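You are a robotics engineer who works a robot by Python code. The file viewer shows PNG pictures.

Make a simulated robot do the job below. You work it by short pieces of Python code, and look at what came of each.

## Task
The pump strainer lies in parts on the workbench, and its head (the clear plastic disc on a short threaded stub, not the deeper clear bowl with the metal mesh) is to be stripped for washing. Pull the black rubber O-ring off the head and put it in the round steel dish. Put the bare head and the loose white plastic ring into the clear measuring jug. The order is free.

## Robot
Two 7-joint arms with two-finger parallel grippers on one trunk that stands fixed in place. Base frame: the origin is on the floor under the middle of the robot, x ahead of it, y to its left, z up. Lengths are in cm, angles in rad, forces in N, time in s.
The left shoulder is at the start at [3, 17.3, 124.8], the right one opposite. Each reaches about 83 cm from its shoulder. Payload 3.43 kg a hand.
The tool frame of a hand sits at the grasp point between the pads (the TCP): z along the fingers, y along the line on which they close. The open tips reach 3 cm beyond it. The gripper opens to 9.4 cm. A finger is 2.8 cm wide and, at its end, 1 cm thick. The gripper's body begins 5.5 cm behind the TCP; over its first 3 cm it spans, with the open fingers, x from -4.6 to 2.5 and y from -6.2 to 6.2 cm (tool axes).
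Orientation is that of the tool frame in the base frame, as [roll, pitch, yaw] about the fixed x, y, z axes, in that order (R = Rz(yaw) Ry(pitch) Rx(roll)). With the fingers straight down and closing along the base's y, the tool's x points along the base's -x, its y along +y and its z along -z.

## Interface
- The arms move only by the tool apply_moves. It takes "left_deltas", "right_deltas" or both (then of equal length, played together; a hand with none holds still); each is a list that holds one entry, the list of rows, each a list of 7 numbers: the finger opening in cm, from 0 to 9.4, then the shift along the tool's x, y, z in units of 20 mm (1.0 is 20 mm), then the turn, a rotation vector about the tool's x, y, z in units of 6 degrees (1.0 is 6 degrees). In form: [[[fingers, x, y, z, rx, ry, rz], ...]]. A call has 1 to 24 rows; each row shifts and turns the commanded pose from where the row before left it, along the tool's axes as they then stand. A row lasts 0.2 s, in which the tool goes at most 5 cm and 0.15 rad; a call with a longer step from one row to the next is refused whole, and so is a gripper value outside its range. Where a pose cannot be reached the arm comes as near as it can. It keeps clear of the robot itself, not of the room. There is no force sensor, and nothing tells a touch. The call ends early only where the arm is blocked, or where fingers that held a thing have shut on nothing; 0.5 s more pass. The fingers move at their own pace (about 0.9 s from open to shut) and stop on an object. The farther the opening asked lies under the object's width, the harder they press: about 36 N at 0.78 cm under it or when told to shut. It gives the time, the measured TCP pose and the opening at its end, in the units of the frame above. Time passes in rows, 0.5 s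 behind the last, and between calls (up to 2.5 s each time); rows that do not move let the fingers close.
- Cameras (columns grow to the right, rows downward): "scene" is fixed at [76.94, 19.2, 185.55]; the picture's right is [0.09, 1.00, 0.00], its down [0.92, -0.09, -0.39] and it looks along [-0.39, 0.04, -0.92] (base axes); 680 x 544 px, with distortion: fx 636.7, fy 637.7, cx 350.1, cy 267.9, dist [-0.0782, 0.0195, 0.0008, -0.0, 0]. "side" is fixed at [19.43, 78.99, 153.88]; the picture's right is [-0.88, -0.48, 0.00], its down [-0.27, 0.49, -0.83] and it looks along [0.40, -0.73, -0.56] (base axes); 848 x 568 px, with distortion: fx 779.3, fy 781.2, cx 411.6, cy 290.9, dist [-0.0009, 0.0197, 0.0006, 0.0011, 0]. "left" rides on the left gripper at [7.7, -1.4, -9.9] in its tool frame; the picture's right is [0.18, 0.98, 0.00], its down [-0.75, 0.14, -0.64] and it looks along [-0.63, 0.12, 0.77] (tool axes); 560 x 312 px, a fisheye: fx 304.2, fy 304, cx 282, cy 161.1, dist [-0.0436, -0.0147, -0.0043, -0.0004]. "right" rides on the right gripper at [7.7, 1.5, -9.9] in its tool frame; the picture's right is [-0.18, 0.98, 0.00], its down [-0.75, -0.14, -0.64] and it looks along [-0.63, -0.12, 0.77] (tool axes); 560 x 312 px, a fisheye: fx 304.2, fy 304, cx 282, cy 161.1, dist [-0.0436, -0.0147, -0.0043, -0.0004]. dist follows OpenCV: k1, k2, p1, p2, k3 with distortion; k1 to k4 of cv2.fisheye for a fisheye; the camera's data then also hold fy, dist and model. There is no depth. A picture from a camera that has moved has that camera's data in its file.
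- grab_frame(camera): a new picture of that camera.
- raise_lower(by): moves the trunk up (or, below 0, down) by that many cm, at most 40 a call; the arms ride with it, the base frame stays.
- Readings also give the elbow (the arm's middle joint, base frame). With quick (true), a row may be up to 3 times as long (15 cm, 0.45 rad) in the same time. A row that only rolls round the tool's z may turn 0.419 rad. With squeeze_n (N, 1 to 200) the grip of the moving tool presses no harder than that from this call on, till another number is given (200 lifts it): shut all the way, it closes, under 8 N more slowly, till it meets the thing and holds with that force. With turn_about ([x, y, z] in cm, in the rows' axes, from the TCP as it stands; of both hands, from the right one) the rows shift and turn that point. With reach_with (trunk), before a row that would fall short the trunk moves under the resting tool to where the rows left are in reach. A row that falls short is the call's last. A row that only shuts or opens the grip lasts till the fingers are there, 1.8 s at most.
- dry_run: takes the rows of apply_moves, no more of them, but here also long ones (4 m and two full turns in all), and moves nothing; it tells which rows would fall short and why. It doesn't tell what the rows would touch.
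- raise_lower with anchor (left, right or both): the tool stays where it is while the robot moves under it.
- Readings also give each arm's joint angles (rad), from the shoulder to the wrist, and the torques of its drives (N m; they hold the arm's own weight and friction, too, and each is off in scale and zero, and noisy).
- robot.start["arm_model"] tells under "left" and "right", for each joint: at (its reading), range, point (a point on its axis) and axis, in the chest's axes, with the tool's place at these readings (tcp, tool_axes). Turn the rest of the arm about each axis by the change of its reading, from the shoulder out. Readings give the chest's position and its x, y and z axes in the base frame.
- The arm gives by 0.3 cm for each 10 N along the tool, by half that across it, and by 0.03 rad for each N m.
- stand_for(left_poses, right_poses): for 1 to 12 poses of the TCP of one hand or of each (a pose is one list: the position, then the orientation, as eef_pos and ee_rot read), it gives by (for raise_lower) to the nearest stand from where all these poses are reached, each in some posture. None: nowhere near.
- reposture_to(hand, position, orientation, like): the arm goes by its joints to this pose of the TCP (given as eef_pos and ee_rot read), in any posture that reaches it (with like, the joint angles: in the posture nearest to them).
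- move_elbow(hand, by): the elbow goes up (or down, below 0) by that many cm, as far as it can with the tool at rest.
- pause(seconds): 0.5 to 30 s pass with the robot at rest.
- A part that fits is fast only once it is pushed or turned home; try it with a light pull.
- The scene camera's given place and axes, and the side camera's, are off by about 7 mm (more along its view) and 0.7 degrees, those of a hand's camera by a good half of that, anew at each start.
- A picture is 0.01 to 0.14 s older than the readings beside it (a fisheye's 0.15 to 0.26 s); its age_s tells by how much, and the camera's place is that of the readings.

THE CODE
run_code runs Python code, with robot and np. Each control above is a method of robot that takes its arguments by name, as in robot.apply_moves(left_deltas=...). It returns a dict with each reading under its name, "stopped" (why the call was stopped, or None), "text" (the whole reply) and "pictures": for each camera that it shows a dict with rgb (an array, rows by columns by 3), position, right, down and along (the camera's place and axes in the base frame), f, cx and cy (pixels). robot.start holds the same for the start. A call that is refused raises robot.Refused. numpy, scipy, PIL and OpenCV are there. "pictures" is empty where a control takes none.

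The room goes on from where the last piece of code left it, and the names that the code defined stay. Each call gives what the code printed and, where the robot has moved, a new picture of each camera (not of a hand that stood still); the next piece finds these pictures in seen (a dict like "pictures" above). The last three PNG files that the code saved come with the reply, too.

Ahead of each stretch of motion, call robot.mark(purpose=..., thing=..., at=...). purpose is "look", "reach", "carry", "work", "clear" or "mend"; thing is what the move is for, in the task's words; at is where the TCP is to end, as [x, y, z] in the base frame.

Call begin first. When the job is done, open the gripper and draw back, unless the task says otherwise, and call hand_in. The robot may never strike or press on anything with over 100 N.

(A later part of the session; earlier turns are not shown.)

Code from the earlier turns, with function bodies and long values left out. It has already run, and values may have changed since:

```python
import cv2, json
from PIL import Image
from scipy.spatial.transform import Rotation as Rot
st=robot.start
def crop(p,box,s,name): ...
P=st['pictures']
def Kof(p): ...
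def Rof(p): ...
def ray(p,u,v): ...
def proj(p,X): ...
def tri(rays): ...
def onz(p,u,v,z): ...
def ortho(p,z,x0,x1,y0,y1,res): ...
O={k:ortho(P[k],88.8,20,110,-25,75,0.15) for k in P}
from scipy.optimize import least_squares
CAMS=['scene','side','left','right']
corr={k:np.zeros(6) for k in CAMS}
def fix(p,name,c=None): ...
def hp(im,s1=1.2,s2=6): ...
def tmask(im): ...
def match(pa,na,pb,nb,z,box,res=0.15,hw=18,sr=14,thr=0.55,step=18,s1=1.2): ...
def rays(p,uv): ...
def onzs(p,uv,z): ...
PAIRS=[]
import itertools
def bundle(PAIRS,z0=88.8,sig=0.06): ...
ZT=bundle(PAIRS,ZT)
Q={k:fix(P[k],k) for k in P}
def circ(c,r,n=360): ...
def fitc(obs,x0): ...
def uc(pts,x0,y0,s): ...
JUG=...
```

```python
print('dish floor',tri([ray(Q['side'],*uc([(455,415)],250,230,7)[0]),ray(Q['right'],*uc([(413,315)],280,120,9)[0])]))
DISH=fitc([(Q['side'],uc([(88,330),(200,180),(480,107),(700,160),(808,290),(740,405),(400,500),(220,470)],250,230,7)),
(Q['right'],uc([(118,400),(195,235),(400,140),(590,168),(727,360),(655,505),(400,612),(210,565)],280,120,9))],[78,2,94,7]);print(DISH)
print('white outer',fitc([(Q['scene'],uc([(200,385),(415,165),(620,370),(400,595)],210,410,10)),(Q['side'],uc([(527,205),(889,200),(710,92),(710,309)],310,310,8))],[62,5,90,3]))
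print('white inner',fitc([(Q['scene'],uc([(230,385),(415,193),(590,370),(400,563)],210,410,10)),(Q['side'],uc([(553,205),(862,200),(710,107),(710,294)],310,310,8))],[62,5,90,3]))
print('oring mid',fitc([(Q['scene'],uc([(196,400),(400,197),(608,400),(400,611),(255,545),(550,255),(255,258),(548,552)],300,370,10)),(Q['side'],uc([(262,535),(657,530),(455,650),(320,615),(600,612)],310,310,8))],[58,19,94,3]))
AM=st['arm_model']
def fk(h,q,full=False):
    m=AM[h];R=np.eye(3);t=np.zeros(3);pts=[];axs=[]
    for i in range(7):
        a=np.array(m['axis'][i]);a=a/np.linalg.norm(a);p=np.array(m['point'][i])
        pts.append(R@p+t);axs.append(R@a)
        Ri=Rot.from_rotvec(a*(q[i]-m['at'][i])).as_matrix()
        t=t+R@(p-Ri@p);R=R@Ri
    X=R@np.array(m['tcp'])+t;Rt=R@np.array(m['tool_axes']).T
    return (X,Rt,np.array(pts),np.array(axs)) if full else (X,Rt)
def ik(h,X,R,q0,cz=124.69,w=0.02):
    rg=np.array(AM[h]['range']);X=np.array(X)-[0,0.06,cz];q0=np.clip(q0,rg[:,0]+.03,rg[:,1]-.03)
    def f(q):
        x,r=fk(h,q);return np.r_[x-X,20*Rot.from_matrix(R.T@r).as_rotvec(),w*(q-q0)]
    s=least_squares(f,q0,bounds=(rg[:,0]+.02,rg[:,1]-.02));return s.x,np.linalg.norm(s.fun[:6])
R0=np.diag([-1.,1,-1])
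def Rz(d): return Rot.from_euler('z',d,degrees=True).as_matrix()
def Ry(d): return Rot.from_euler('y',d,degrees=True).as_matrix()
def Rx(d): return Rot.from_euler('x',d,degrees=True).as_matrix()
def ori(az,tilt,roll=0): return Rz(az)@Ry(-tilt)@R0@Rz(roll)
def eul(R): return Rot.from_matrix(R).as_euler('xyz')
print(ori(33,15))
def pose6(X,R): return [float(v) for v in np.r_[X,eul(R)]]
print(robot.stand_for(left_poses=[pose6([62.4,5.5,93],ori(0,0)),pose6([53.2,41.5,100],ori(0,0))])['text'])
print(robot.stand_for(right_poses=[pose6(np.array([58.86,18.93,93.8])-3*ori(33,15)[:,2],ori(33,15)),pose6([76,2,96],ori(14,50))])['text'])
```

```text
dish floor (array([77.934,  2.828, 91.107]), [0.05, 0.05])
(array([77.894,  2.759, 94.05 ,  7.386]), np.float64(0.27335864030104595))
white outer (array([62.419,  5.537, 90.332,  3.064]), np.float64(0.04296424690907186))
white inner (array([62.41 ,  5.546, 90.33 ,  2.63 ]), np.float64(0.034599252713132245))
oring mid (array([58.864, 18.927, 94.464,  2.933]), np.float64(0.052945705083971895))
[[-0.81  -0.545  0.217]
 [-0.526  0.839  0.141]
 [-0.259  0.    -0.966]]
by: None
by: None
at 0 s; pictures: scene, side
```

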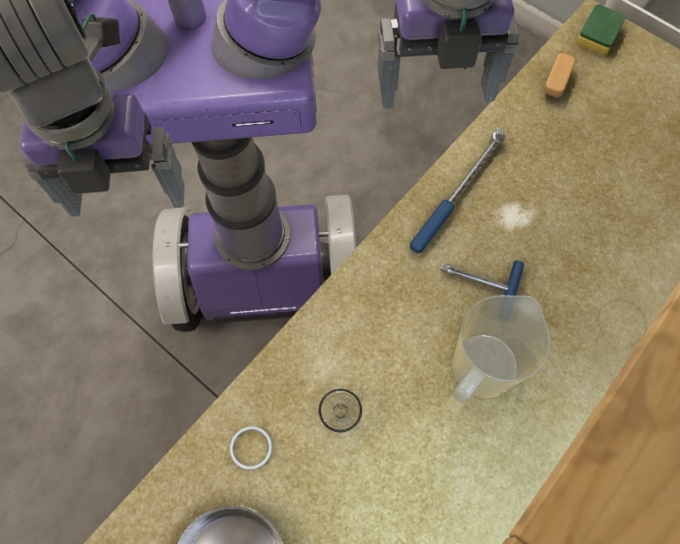

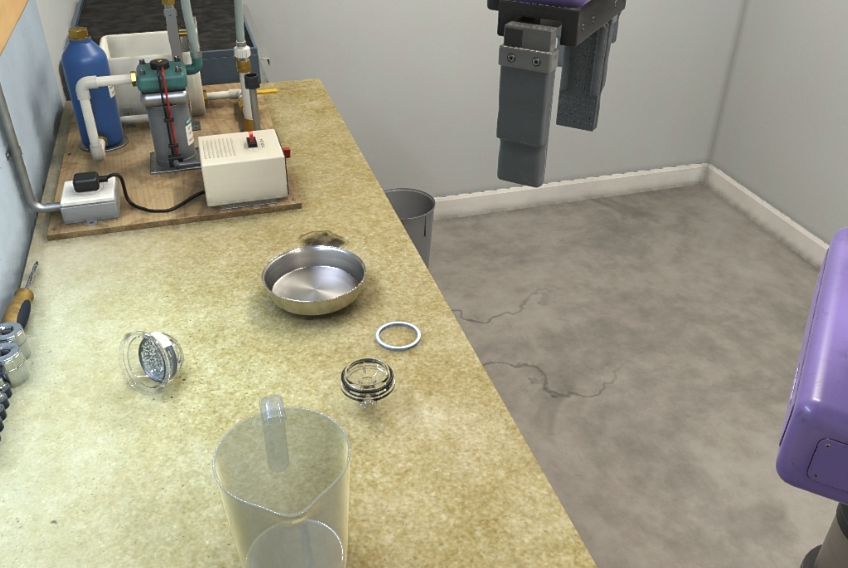

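```python
qL=np.array(st['left_joint angles']);qR=np.array(st['right_joint angles'])
def tcp_from_tip(T,R): return np.array(T,float)-3*R[:,2]
for name,h,T,az,tilts in [('white','left',[62.4,5.5,90],-11,[0,5,10,15]),('jug','left',[53.2,41.5,97],26,[0,10]),('head','left',[58.86,18.93,94],0,[0,10]),('head','right',[58.86,18.93,94],33,[15,20,25,30]),('white','right',[62.4,5.5,90],21,[5,10,15,20]),('dish','right',[77.9,2.8,94],15,[40,50,60,70]),('dish','left',[77.9,2.8,94],-11,[40,50,60])]:
    for t in tilts:
        R=ori(az,t);X=tcp_from_tip(T,R)
        r=robot.stand_for(**{h+'_poses':[pose6(X,R)]})
        out=[]
        for cz in (124.7,114.7,108):
            q,e=ik(h,X,R,qL if h=='left' else qR,cz);out.append((round(e,2),round(q[3],2)))
        print(name,h,t,r['text'],out,q)
```

```text
white left 0 by: None [(np.float64(0.0), np.float64(0.55)), (np.float64(0.0), np.float64(0.71)), (np.float64(0.0), np.float64(0.68))] [-0.203  1.227  0.04   0.679 -0.391  1.334  0.138]
white left 5 by: -10.0 [(np.float64(0.0), np.float64(0.83)), (np.float64(0.0), np.float64(0.94)), (np.float64(0.0), np.float64(0.91))] [-0.201  1.114  0.039  0.914 -0.42   1.136  0.194]
white left 10 by: -10.0 [(np.float64(0.0), np.float64(1.01)), (np.float64(0.0), np.float64(1.1)), (np.float64(0.0), np.float64(1.09))] [-0.202  1.032  0.029  1.088 -0.453  0.965  0.244]
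white left 15 by: -10.0 [(np.float64(0.0), np.float64(1.16)), (np.float64(0.0), np.float64(1.24)), (np.float64(0.0), np.float64(1.23))] [-0.211  0.967  0.007  1.234 -0.489  0.803  0.297]
jug left 0 by: 0.0 [(np.float64(0.0), np.float64(1.15)), (np.float64(0.0), np.float64(1.14)), (np.float64(0.0), np.float64(1.06))] [ 0.315  0.705 -0.069  1.062 -0.296  1.261  0.164]
jug left 10 by: 0.0 [(np.float64(0.0), np.float64(1.41)), (np.float64(0.0), np.float64(1.41)), (np.float64(0.0), np.float64(1.34))] [ 0.282  0.564 -0.101  1.341 -0.345  0.959  0.227]
head left 0 by: 0.0 [(np.float64(0.0), np.float64(1.12)), (np.float64(0.0), np.float64(1.15)), (np.float64(0.0), np.float64(1.09))] [-0.025  0.88   0.015  1.092 -0.388  1.208  0.181]
head left 10 by: 0.0 [(np.float64(0.0), np.float64(1.38)), (np.float64(0.0), np.float64(1.41)), (np.float64(0.0), np.float64(1.37))] [-0.034  0.744 -0.003  1.366 -0.448  0.909  0.258]
head right 15 by: None [(np.float64(0.0), np.float64(0.65)), (np.float64(0.0), np.float64(0.72)), (np.float64(0.0), np.float64(0.64))] [-0.695  1.335 -0.358  0.637  0.062  1.121 -0.021]
head right 20 by: -10.0 [(np.float64(0.0), np.float64(0.88)), (np.float64(0.0), np.float64(0.94)), (np.float64(0.0), np.float64(0.88))] [-0.722  1.224 -0.331  0.884  0.024  0.899 -0.012]
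head right 25 by: -10.0 [(np.float64(0.0), np.float64(1.03)), (np.float64(0.0), np.float64(1.1)), (np.float64(0.0), np.float64(1.06))] [-0.733  1.149 -0.309  1.059 -0.014  0.711  0.007]
head right 30 by: -10.0 [(np.float64(0.0), np.float64(1.16)), (np.float64(0.0), np.float64(1.23)), (np.float64(0.0), np.float64(1.2))] [-0.738  1.093 -0.291  1.201 -0.061  0.537  0.038]
white right 5 by: None [(np.float64(0.13), np.float64(0.23)), (np.float64(0.0), np.float64(0.55)), (np.float64(0.0), np.float64(0.51))] [-0.471  1.388 -0.412  0.505  0.082  1.309 -0.021]
white right 10 by: None [(np.float64(0.0), np.float64(0.7)), (np.float64(0.0), np.float64(0.84)), (np.float64(0.0), np.float64(0.81))] [-0.52   1.249 -0.392  0.813  0.051  1.06  -0.021]
white right 15 by: -10.0 [(np.float64(0.0), np.float64(0.91)), (np.float64(0.0), np.float64(1.02)), (np.float64(0.0), np.float64(1.01))] [-0.544  1.163 -0.376  1.008  0.024  0.866 -0.012]
white right 20 by: -10.0 [(np.float64(0.0), np.float64(1.07)), (np.float64(0.0), np.float64(1.17)), (np.float64(0.0), np.float64(1.16))] [-0.557  1.098 -0.36   1.163 -0.01   0.689  0.006]
dish right 40 by: None [(np.float64(1.11), np.float64(0.23)), (np.float64(0.07), np.float64(0.23)), (np.float64(0.12), np.float64(0.23))] [-0.318  1.502 -0.473  0.229  0.149  0.814 -0.022]
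dish right 50 by: None [(np.float64(0.0), np.float64(0.56)), (np.float64(0.0), np.float64(0.81)), (np.float64(0.0), np.float64(0.84))] [-0.376  1.259 -0.318  0.837 -0.085  0.282  0.055]
dish right 60 by: -20.0 [(np.float64(0.0), np.float64(0.76)), (np.float64(0.0), np.float64(1.0)), (np.float64(0.0), np.float64(1.05))] [-0.421  1.229 -0.393  1.05  -0.228 -0.064  0.256]
dish right 70 by: -20.0 [(np.float64(0.0), np.float64(0.8)), (np.float64(0.0), np.float64(1.08)), (np.float64(0.0), np.float64(1.16))] [-0.5    1.284 -0.56   1.16  -0.132 -0.37   0.319]
dish left 40 by: None [(np.float64(0.09), np.float64(0.23)), (np.float64(0.0), np.float64(0.61)), (np.float64(0.0), np.float64(0.6))] [-0.204  1.287 -0.004  0.6   -0.461  0.65   0.171]
dish left 50 by: -10.0 [(np.float64(0.0), np.float64(0.74)), (np.float64(0.0), np.float64(0.93)), (np.float64(0.0), np.float64(0.96))] [-0.286  1.17  -0.224  0.957 -0.404  0.233  0.291]
dish left 60 by: -20.0 [(np.float64(0.0), np.float64(0.88)), (np.float64(0.0), np.float64(1.09)), (np.float64(0.0), np.float64(1.14))] [-0.364  1.162 -0.382  1.143 -0.018 -0.112  0.023]
at 0 s; pictures: scene, side
```

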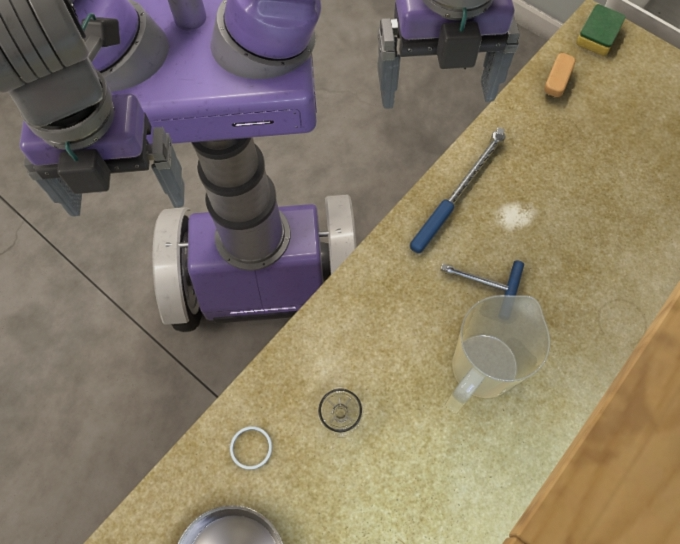

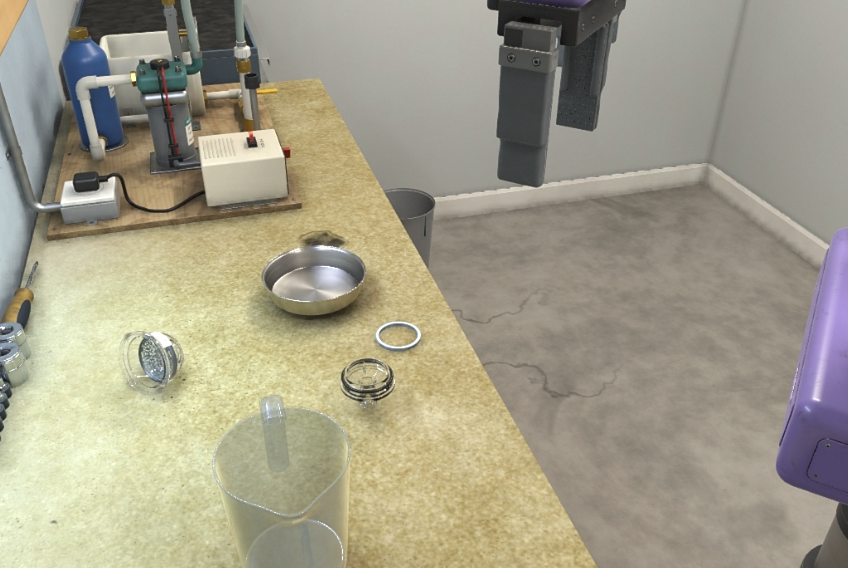

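```python
def overlay(p,box,s,name,curves=(),pts=(),interp=Image.LANCZOS,gain=None):
    im=Image.fromarray(np.asarray(p['rgb']).astype(np.uint8)).crop(box)
    a=np.array(im.resize((im.width*s,im.height*s),interp))
    if gain: a=(255*(a/255.)**gain).astype(np.uint8)
    cols=[(255,0,0),(0,255,0),(0,80,255),(255,0,255),(0,255,255),(255,128,0)]
    for i,c in enumerate(curves):
        uv=(proj(p,c)+0.5-box[:2])*s-0.5
        for u,v in uv: cv2.circle(a,(int(round(u)),int(round(v))),1,cols[i%6],-1)
    for i,c in enumerate(pts):
        u,v=((proj(p,c)+0.5-box[:2])*s-0.5)[0];cv2.drawMarker(a,(int(round(u)),int(round(v))),cols[i%6],cv2.MARKER_CROSS,14,1)
    Image.fromarray(a).save(name)
H=np.array([58.86,18.93])
cur=[circ([*H,94.4],2.93,60),circ([*H,94.85],2.7,60),circ([*H,93.3],3.25,60),circ([*H,89.9],1.0,30)]
overlay(Q['side'],(330,345,405,420),14,'a.png')
overlay(Q['side'],(330,345,405,420),14,'b.png',cur)
overlay(Q['scene'],(308,378,372,446),14,'c.png',cur)
```

```text
at 0 s; pictures: a.png, b.png, c.png
```

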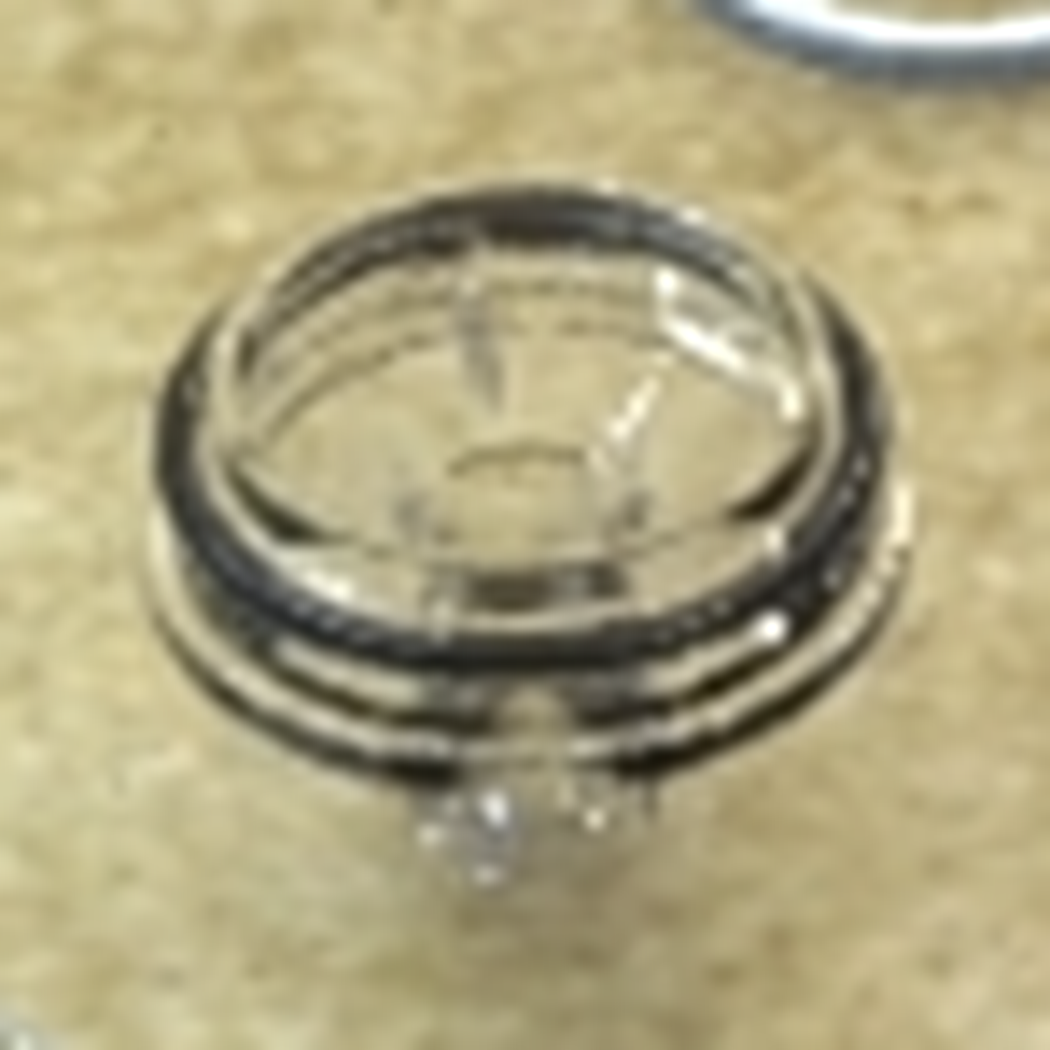

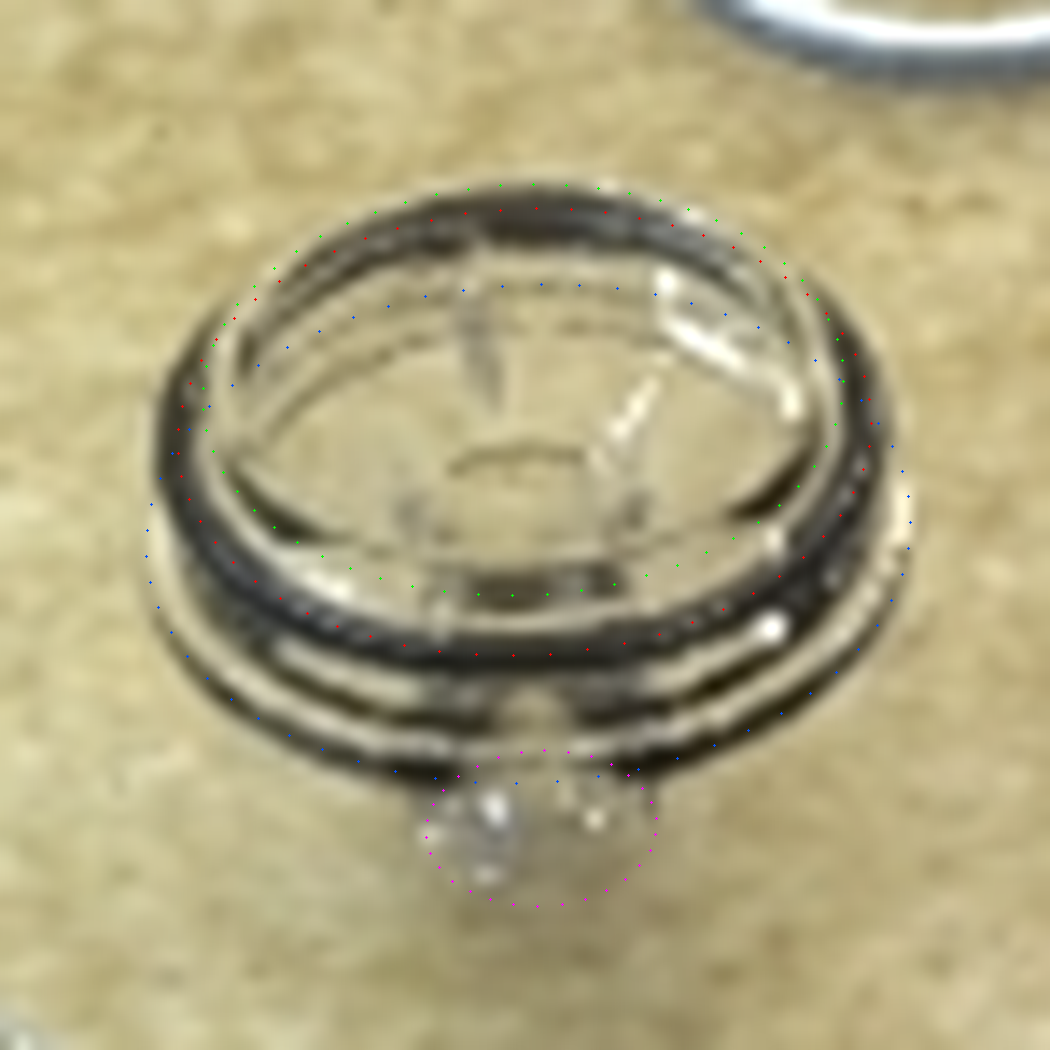

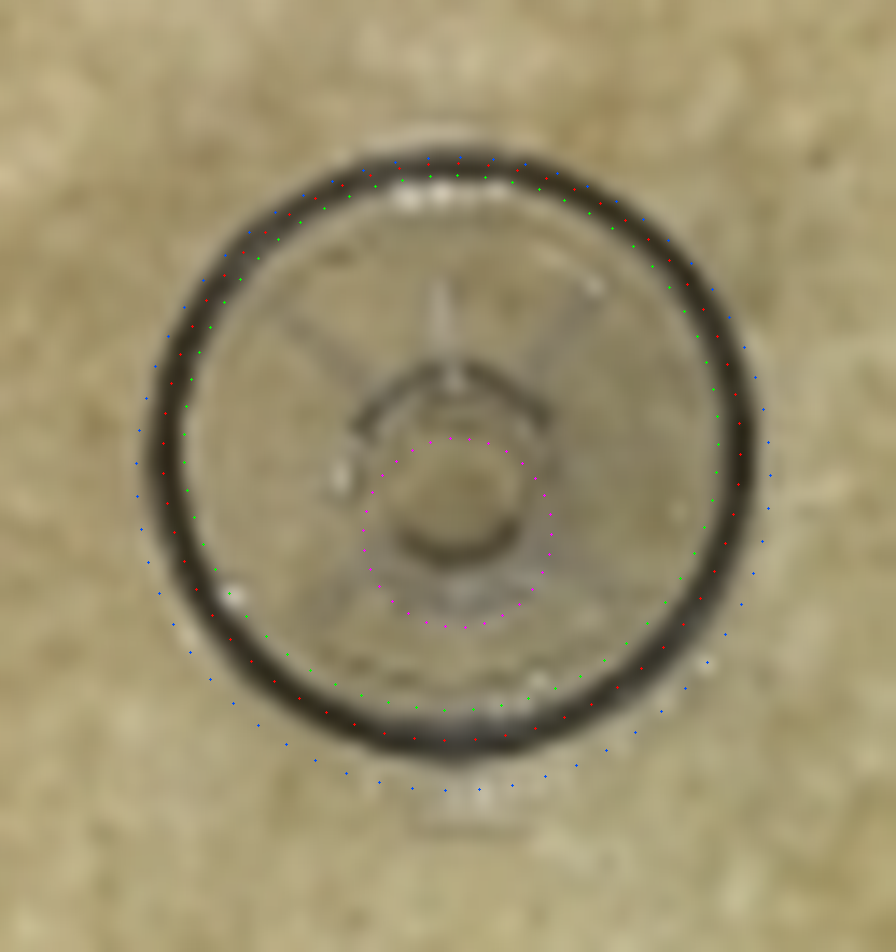

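```python
from scipy.spatial.transform import Slerp
from scipy.interpolate import PchipInterpolator
from scipy.ndimage import gaussian_filter1d
def meas(r,h): return np.array(r[h+'_eef_pos'],float),Rot.from_euler('xyz',r[h+'_ee_rot']).as_matrix()
LAST=st
CMD={h:list(meas(st,h))+[9.4] for h in ('left','right')}
def plan(h,wps,w=None,n=None,v=3.6,om=0.12,blend=0.06,start=None,wspan=(0,0.8)):
    X0,R0_,w0=start or CMD[h]
    Xs=[X0]+[np.array(a,float) for a,b in wps];Rs=[R0_]+[b for a,b in wps]
    L=[max(np.linalg.norm(Xs[i+1]-Xs[i])/v,Rot.from_matrix(Rs[i].T@Rs[i+1]).magnitude()/om,1e-3) for i in range(len(wps))]
    s=np.r_[0,np.cumsum(L)];T=s[-1];s=s/T
    if n is None: n=max(2,int(np.ceil(T+2)))
    N=1001;g=np.linspace(0,1,N)
    Xg=np.stack([np.interp(g,s,[x[k] for x in Xs]) for k in range(3)],1)
    if len(wps)>1 and blend:
        ext=np.vstack([2*Xg[0]-Xg[:0:-1],Xg,2*Xg[-1]-Xg[-2::-1]]);Xg=gaussian_filter1d(ext,blend*N,axis=0)[N-1:2*N-1]
    sl=Slerp(s,Rot.from_matrix(Rs))
    k=np.arange(n)+0.5;vel=np.minimum(1,np.minimum(k,n-k)/2.2);u=np.clip(np.cumsum(vel)/vel.sum(),0,1)
    w=w0 if w is None else w
    return [(np.array([np.interp(a,g,Xg[:,k]) for k in range(3)]),sl(a).as_matrix(),w if a>=wspan[0] else w0) for a in u]
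def torows(h,poses,start=None):
    X,R,_=start or CMD[h];rows=[]
    for x,r,w in poses:
        rows.append([float(w)]+[float(a) for a in R.T@(x-X)/2]+[float(a) for a in np.degrees(Rot.from_matrix(R.T@r).as_rotvec())/6]);X,R=x,r
    return [rows]
def dry(**pl):
    r=robot.dry_run(**{h+'_deltas':torows(h,p) for h,p in pl.items()});print(r['text']);return r
def report(r):
    print('t',r['time'],'stopped',r['stopped'],'chest',r['chest position'])
    for h in ('left','right'):
        X,R=meas(r,h);print(h,X,'err',X-CMD[h][0],np.degrees(Rot.from_matrix(R@CMD[h][1].T).as_rotvec()),'tip',X+3*R[:,2],'w',r[h+'_width']);print('   q',r[h+'_joint angles'],'tau',r[h+'_joint torques'],'elbow',r[h+'_elbow'])
LOG=[]
def go(left=None,right=None,**kw):
    global LAST
    pl={h:p for h,p in (('left',left),('right',right)) if p is not None}
    r=robot.apply_moves(**{h+'_deltas':torows(h,p) for h,p in pl.items()},**kw)
    for h,p in pl.items(): CMD[h]=list(p[-1])
    LAST=r;LOG.append(r);report(r)
    if r['stopped']: print(r['text'])
    return r
for t in (10,12,14,16):
    R=ori(33,t);X=tcp_from_tip([*H,94.2+10],R)
    print('tilt',t);dry(right=plan('right',[(X+[0,0,5],R),(X,R)]))
```

```text
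tilt 10
every row is in reach
tilt 12
every row is in reach
tilt 14
every row is in reach
tilt 16
every row is in reach
at 0 s; pictures: scene, side
```

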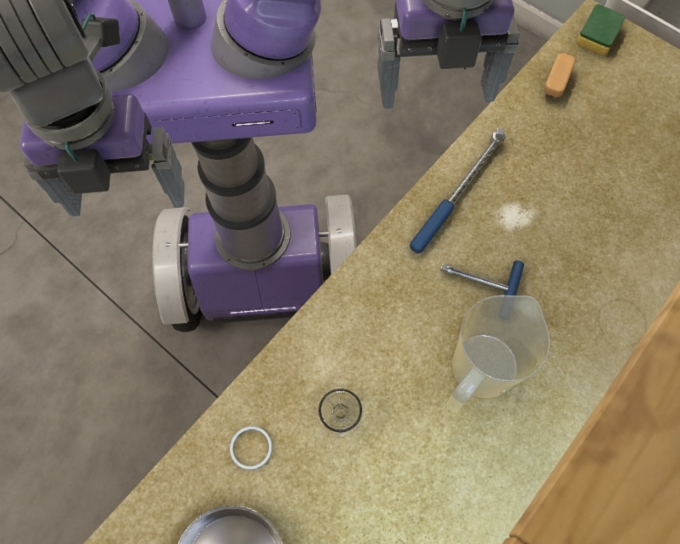

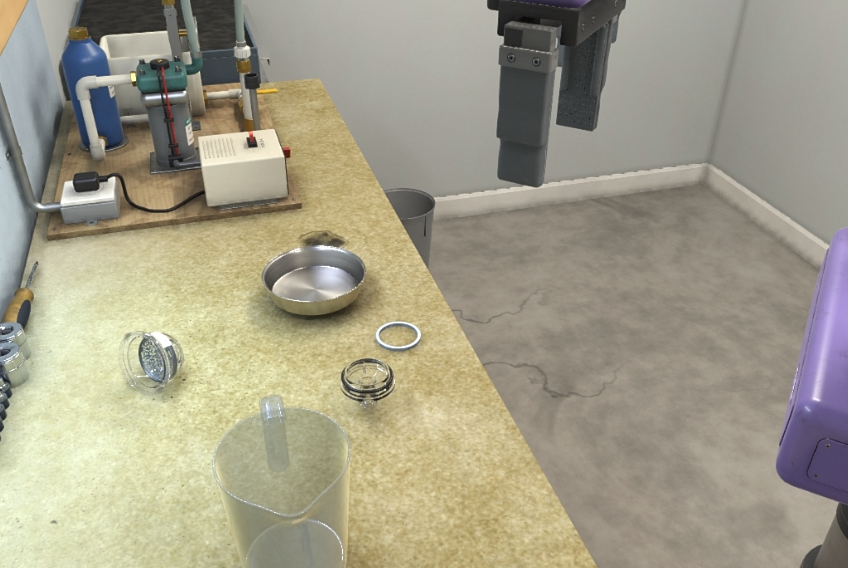

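```python
RG=ori(33,12);XG=tcp_from_tip([*H,94.2],RG)
robot.mark(purpose='reach',thing='black rubber O-ring on the head',at=[float(a) for a in XG])
r=robot.raise_lower(by=-10);LAST=r
for h in CMD: CMD[h][0],CMD[h][1]=meas(r,h)
report(r)
P1={k:robot.grab_frame(camera=k)['pictures'][k] for k in CAMS}
fw=Rz(33)@[1,0,0]
pl=plan('right',[(XG+[0,0,4.5]-2*fw,RG)],w=8.2)
d=dry(right=pl)
if 'every row' in d['text']: r=go(right=pl)
```

```text
t 1.8 stopped None chest [-0.08, 0.04, 114.89]
left [ 35.01  31.75 125.78] err [0. 0. 0.] [0. 0. 0.] tip [ 35.01   31.752 122.78 ] w 9.39
   q [0.113, -0.042, 0.03, 1.662, -0.349, 1.496, -0.065] tau [-2.41, -6.21, 1.79, -5.58, 0.06, -0.09, -0.06] elbow [5.29, 28.62, 145.15]
right [ 42.9   -0.65 122.68] err [0. 0. 0.] [0. 0. 0.] tip [ 42.906  -0.648 119.68 ] w 9.41
   q [-0.969, 0.539, -0.606, 1.417, -0.024, 1.412, 0.415] tau [-3.63, -8.92, 0.38, -5.9, 0.05, -0.11, -0.02] elbow [15.47, -12.66, 144.25]
every row is in reach
t 4.4 stopped None chest [-0.06, 0.05, 114.88]
left [ 34.95  31.78 125.64] err [-0.06  0.03 -0.14] [0. 0. 0.] tip [ 34.95   31.782 122.64 ] w 9.39
   q [0.115, -0.042, 0.03, 1.662, -0.349, 1.494, -0.065] tau [-2.85, -6.51, 2.1, -5.96, 0.05, 0.01, -0.08] elbow [5.29, 28.62, 145.15]
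right [ 56.56  17.44 101.67] err [-0.1   -0.061  0.036] [-0.172  0.328 -0.243] tip [57.068 17.769 98.732] w 8.21
   q [-0.695, 1.302, -0.321, 0.759, 0.021, 1.087, -0.002] tau [-5.42, -17.79, 0.16, -6.31, 0.05, -0.22, -0.03] elbow [28.21, -0.73, 126.62]
at 4 s; pictures: scene, right, left, side
```

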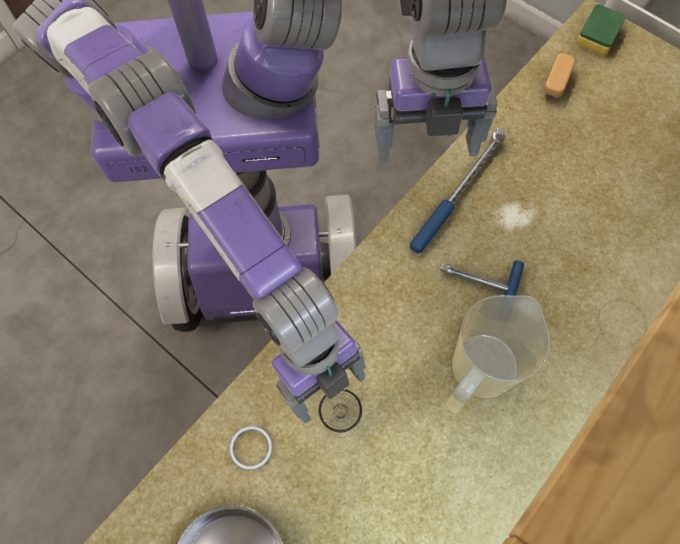

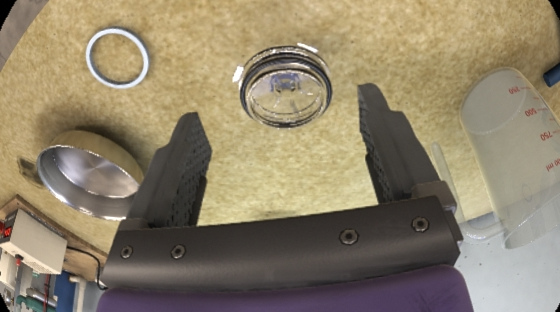

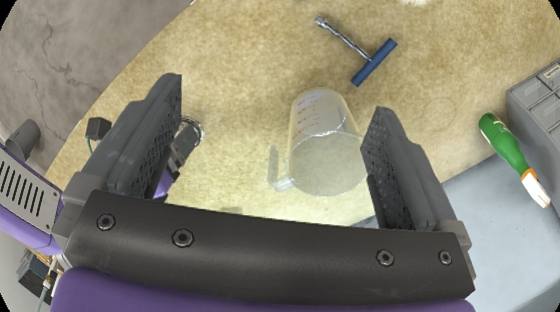

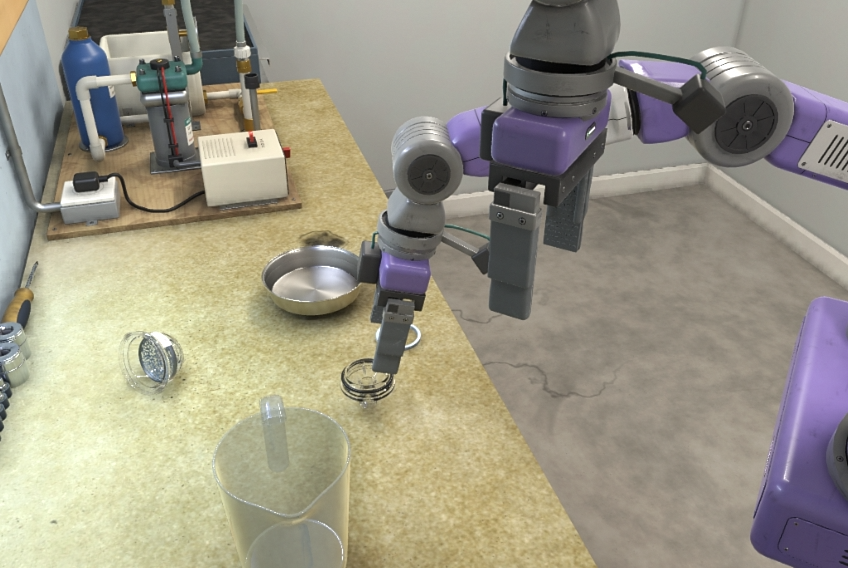

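```python
P2=dict(seen)
def addpairs(pa,a,others,box=(10,120,-30,85),**kw):
    for pb,b in others:
        M=match(pa,a,pb,b,ZT,box,thr=0.75,sr=8,**kw)
        print(a,b,len(M),np.median(M[:,4:],0) if len(M) else None)
        if len(M): PAIRS.append((pa,a,pb,b,M))
addpairs(P2['right'],'right',[(P['scene'],'scene'),(P['side'],'side'),(P1['right'],'right')],hw=12,step=12)
addpairs(P1['right'],'right',[(P['scene'],'scene'),(P['side'],'side')])
addpairs(P2['left'],'left',[(P['scene'],'scene'),(P['side'],'side')])
ZT=bundle(PAIRS,ZT)
Q2={k:fix(P2[k],k) for k in P2};Q={k:fix(P[k],k) for k in P}
overlay(Q2['right'],(225,30,345,140),9,'a.png')
overlay(Q2['right'],(225,30,345,140),9,'b.png',cur)
def fingers(X,R,w,zt=3.0,hx=1.4):
    out=[]
    for sy in (-1,1):
        c=np.array([[hx,sy*w/2,-2],[hx,sy*w/2,zt],[-hx,sy*w/2,zt],[-hx,sy*w/2,-2]])
        pts=np.vstack([np.linspace(c[i],c[i+1],20) for i in range(3)]+[np.linspace([hx,sy*(w/2+1),zt],[-hx,sy*(w/2+1),zt],10)])
        out.append(X+pts@R.T)
    return out
X,R=meas(LAST,'right')
overlay(Q2['right'],(150,60,430,200),5,'c.png',fingers(X,R,8.2))
print(R.T@(P2['right']['position']-X),Rof(P2['right'])@R)
X,R=meas(st,'right');print(R.T@(P['right']['position']-X),Rof(P['right'])@R)
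```

```text
right scene 63 [ 0.954 -0.589 -0.232]
right side 80 [ 0.937 -0.691  0.035]
right right 62 [ 0.935 -0.46  -0.198]
right scene 42 [ 0.957 -0.043 -0.019]
right side 19 [ 0.97  -0.024  0.017]
left scene 98 [ 0.969  0.149 -0.125]
left side 23 [ 0.96   0.163 -0.053]
scene [-0.451  0.099  0.485 -0.014 -0.004  0.006] [0.131 0.14  0.18  0.001 0.001 0.001]
side [-0.262 -0.151 -0.123 -0.003  0.002  0.002] [0.079 0.184 0.082 0.    0.001 0.001]
left [ 0.551  0.505  0.352 -0.002  0.001 -0.005] [0.072 0.124 0.132 0.001 0.001 0.001]
right [ 0.607 -0.023 -0.895  0.003 -0.     0.   ] [0.066 0.139 0.124 0.    0.001 0.001]
z 90.27739489869246 0.1777675801129735 rms 0.7099557060131536
[  7.467   1.337 -10.02 ] [[-0.183  0.983 -0.001]
 [-0.752 -0.141 -0.644]
 [-0.633 -0.117  0.766]]
[ 7.738  1.468 -9.839] [[-0.184  0.983 -0.   ]
 [-0.753 -0.141 -0.643]
 [-0.632 -0.118  0.766]]
at 4 s; pictures: a.png, b.png, c.png
```

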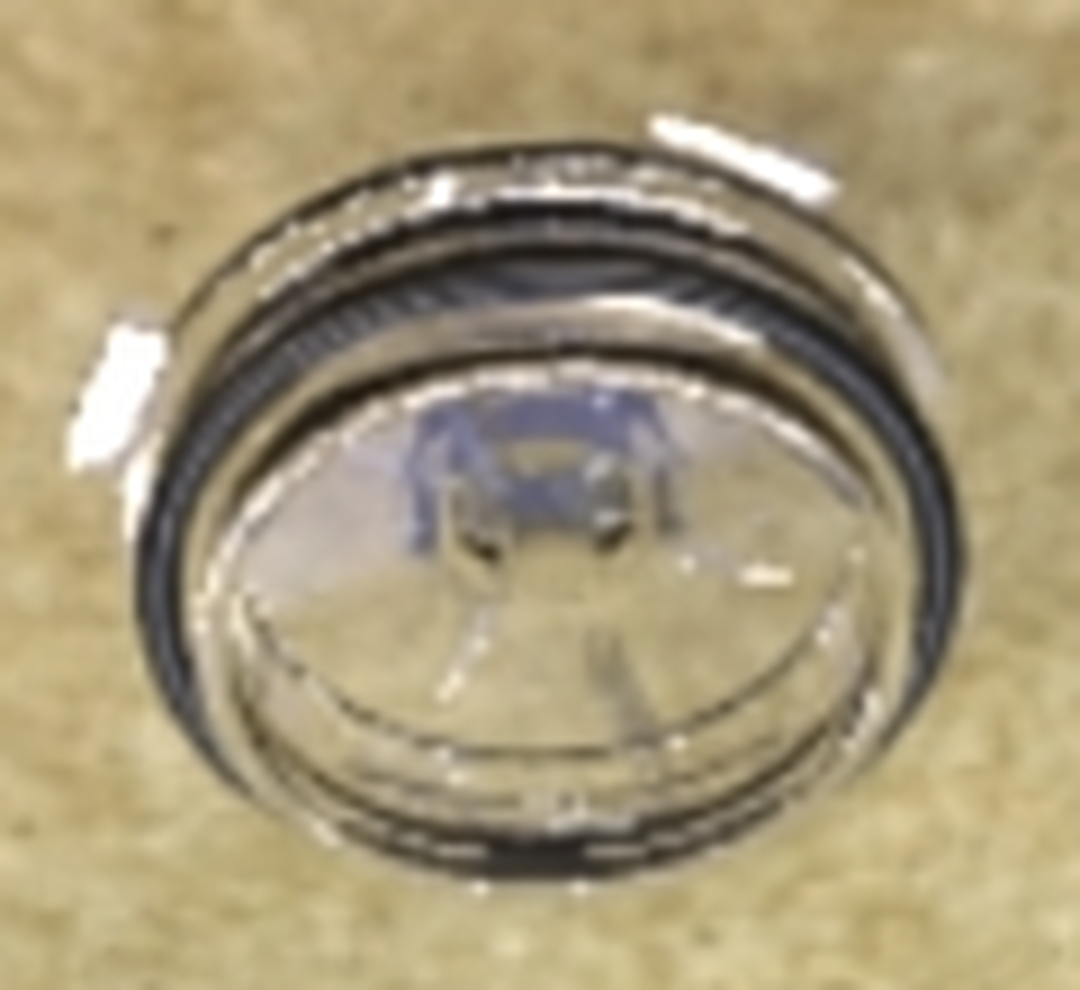

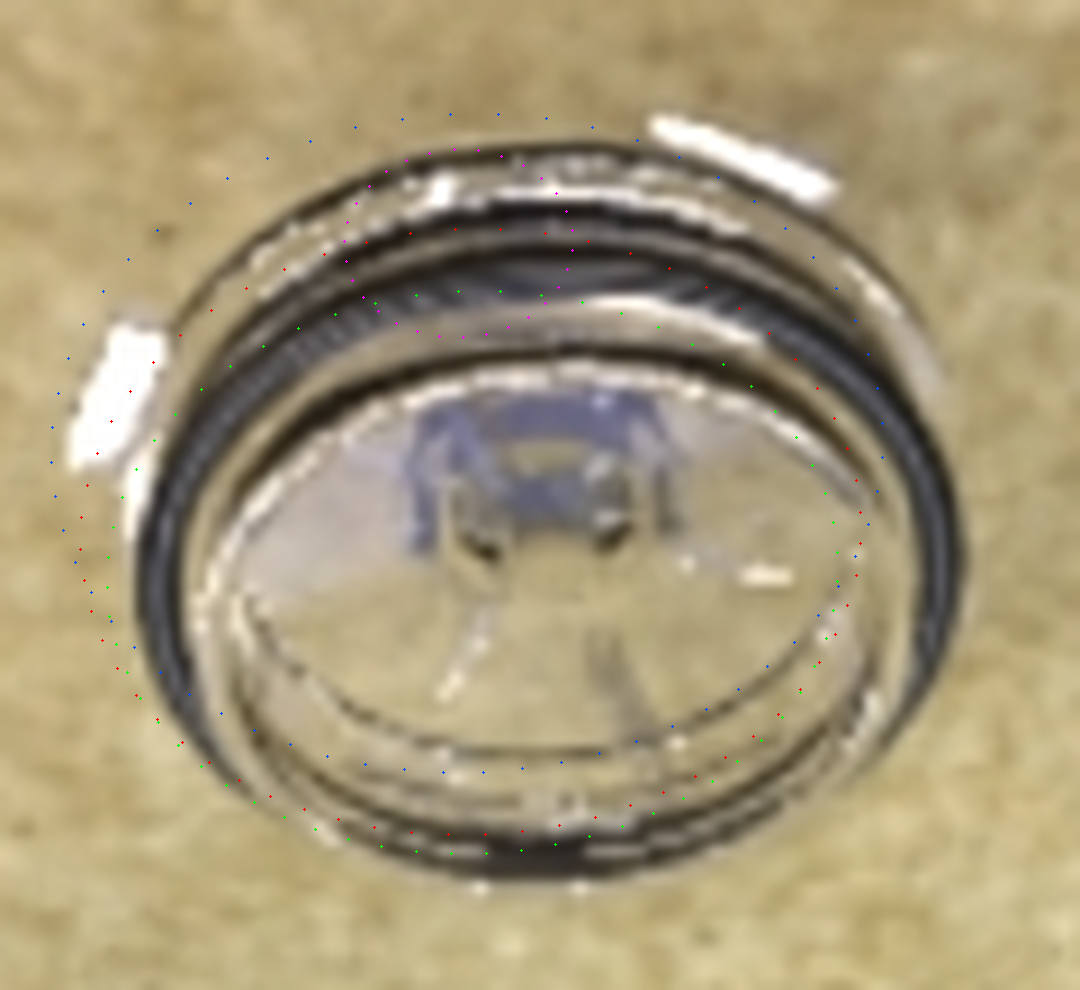

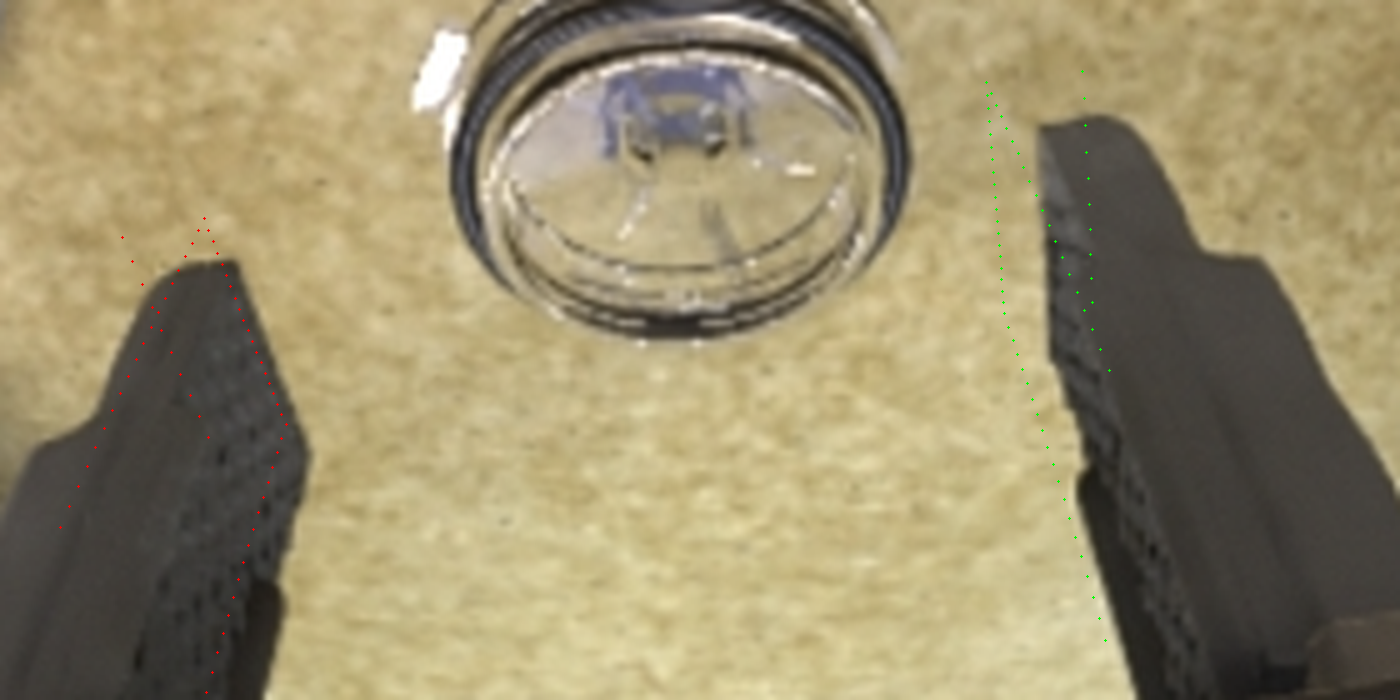

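```python
g=robot.grab_frame(camera='right');print(g['text']);print(g['pictures']['right']['position'],P2['right']['position'],LAST['pictures'].keys())
for k,v in LAST['pictures'].items(): print(k,v['position'])
for rr in (st,LAST):
    for h in ('left','right'):
        x,R_=fk(h,rr[h+'_joint angles']);X,R=meas(rr,h);print(h,x+rr['chest position'],X,np.degrees(Rot.from_matrix(R_@R.T).as_rotvec()))
X,R=meas(LAST,'right')
overlay(Q2['side'],(335,290,435,415),9,'a.png',fingers(X,R,8.2))
overlay(Q2['scene'],(270,340,380,440),10,'b.png',fingers(X,R,8.2))
X,R=meas(LAST,'left')
overlay(Q2['side'],(470,170,610,330),7,'c.png',fingers(X,R,9.4))
```

```text
taken
[ 47.99  13.51 109.98] [ 47.99  13.51 109.98] dict_keys([])
left [ 34.987  31.738 135.632] [ 35.01  31.68 135.7 ] [ 0.009 -0.092 -0.09 ]
right [ 42.909  -0.551 132.596] [ 42.94  -0.56 132.7 ] [ 0.012 -0.073 -0.018]
left [ 34.947  31.73  125.82 ] [ 34.95  31.78 125.64] [-0.002 -0.093 -0.204]
right [ 56.576  17.6   101.724] [ 56.56  17.44 101.67] [ 0.121 -0.01  -0.063]
at 4 s; pictures: a.png, b.png, c.png
```

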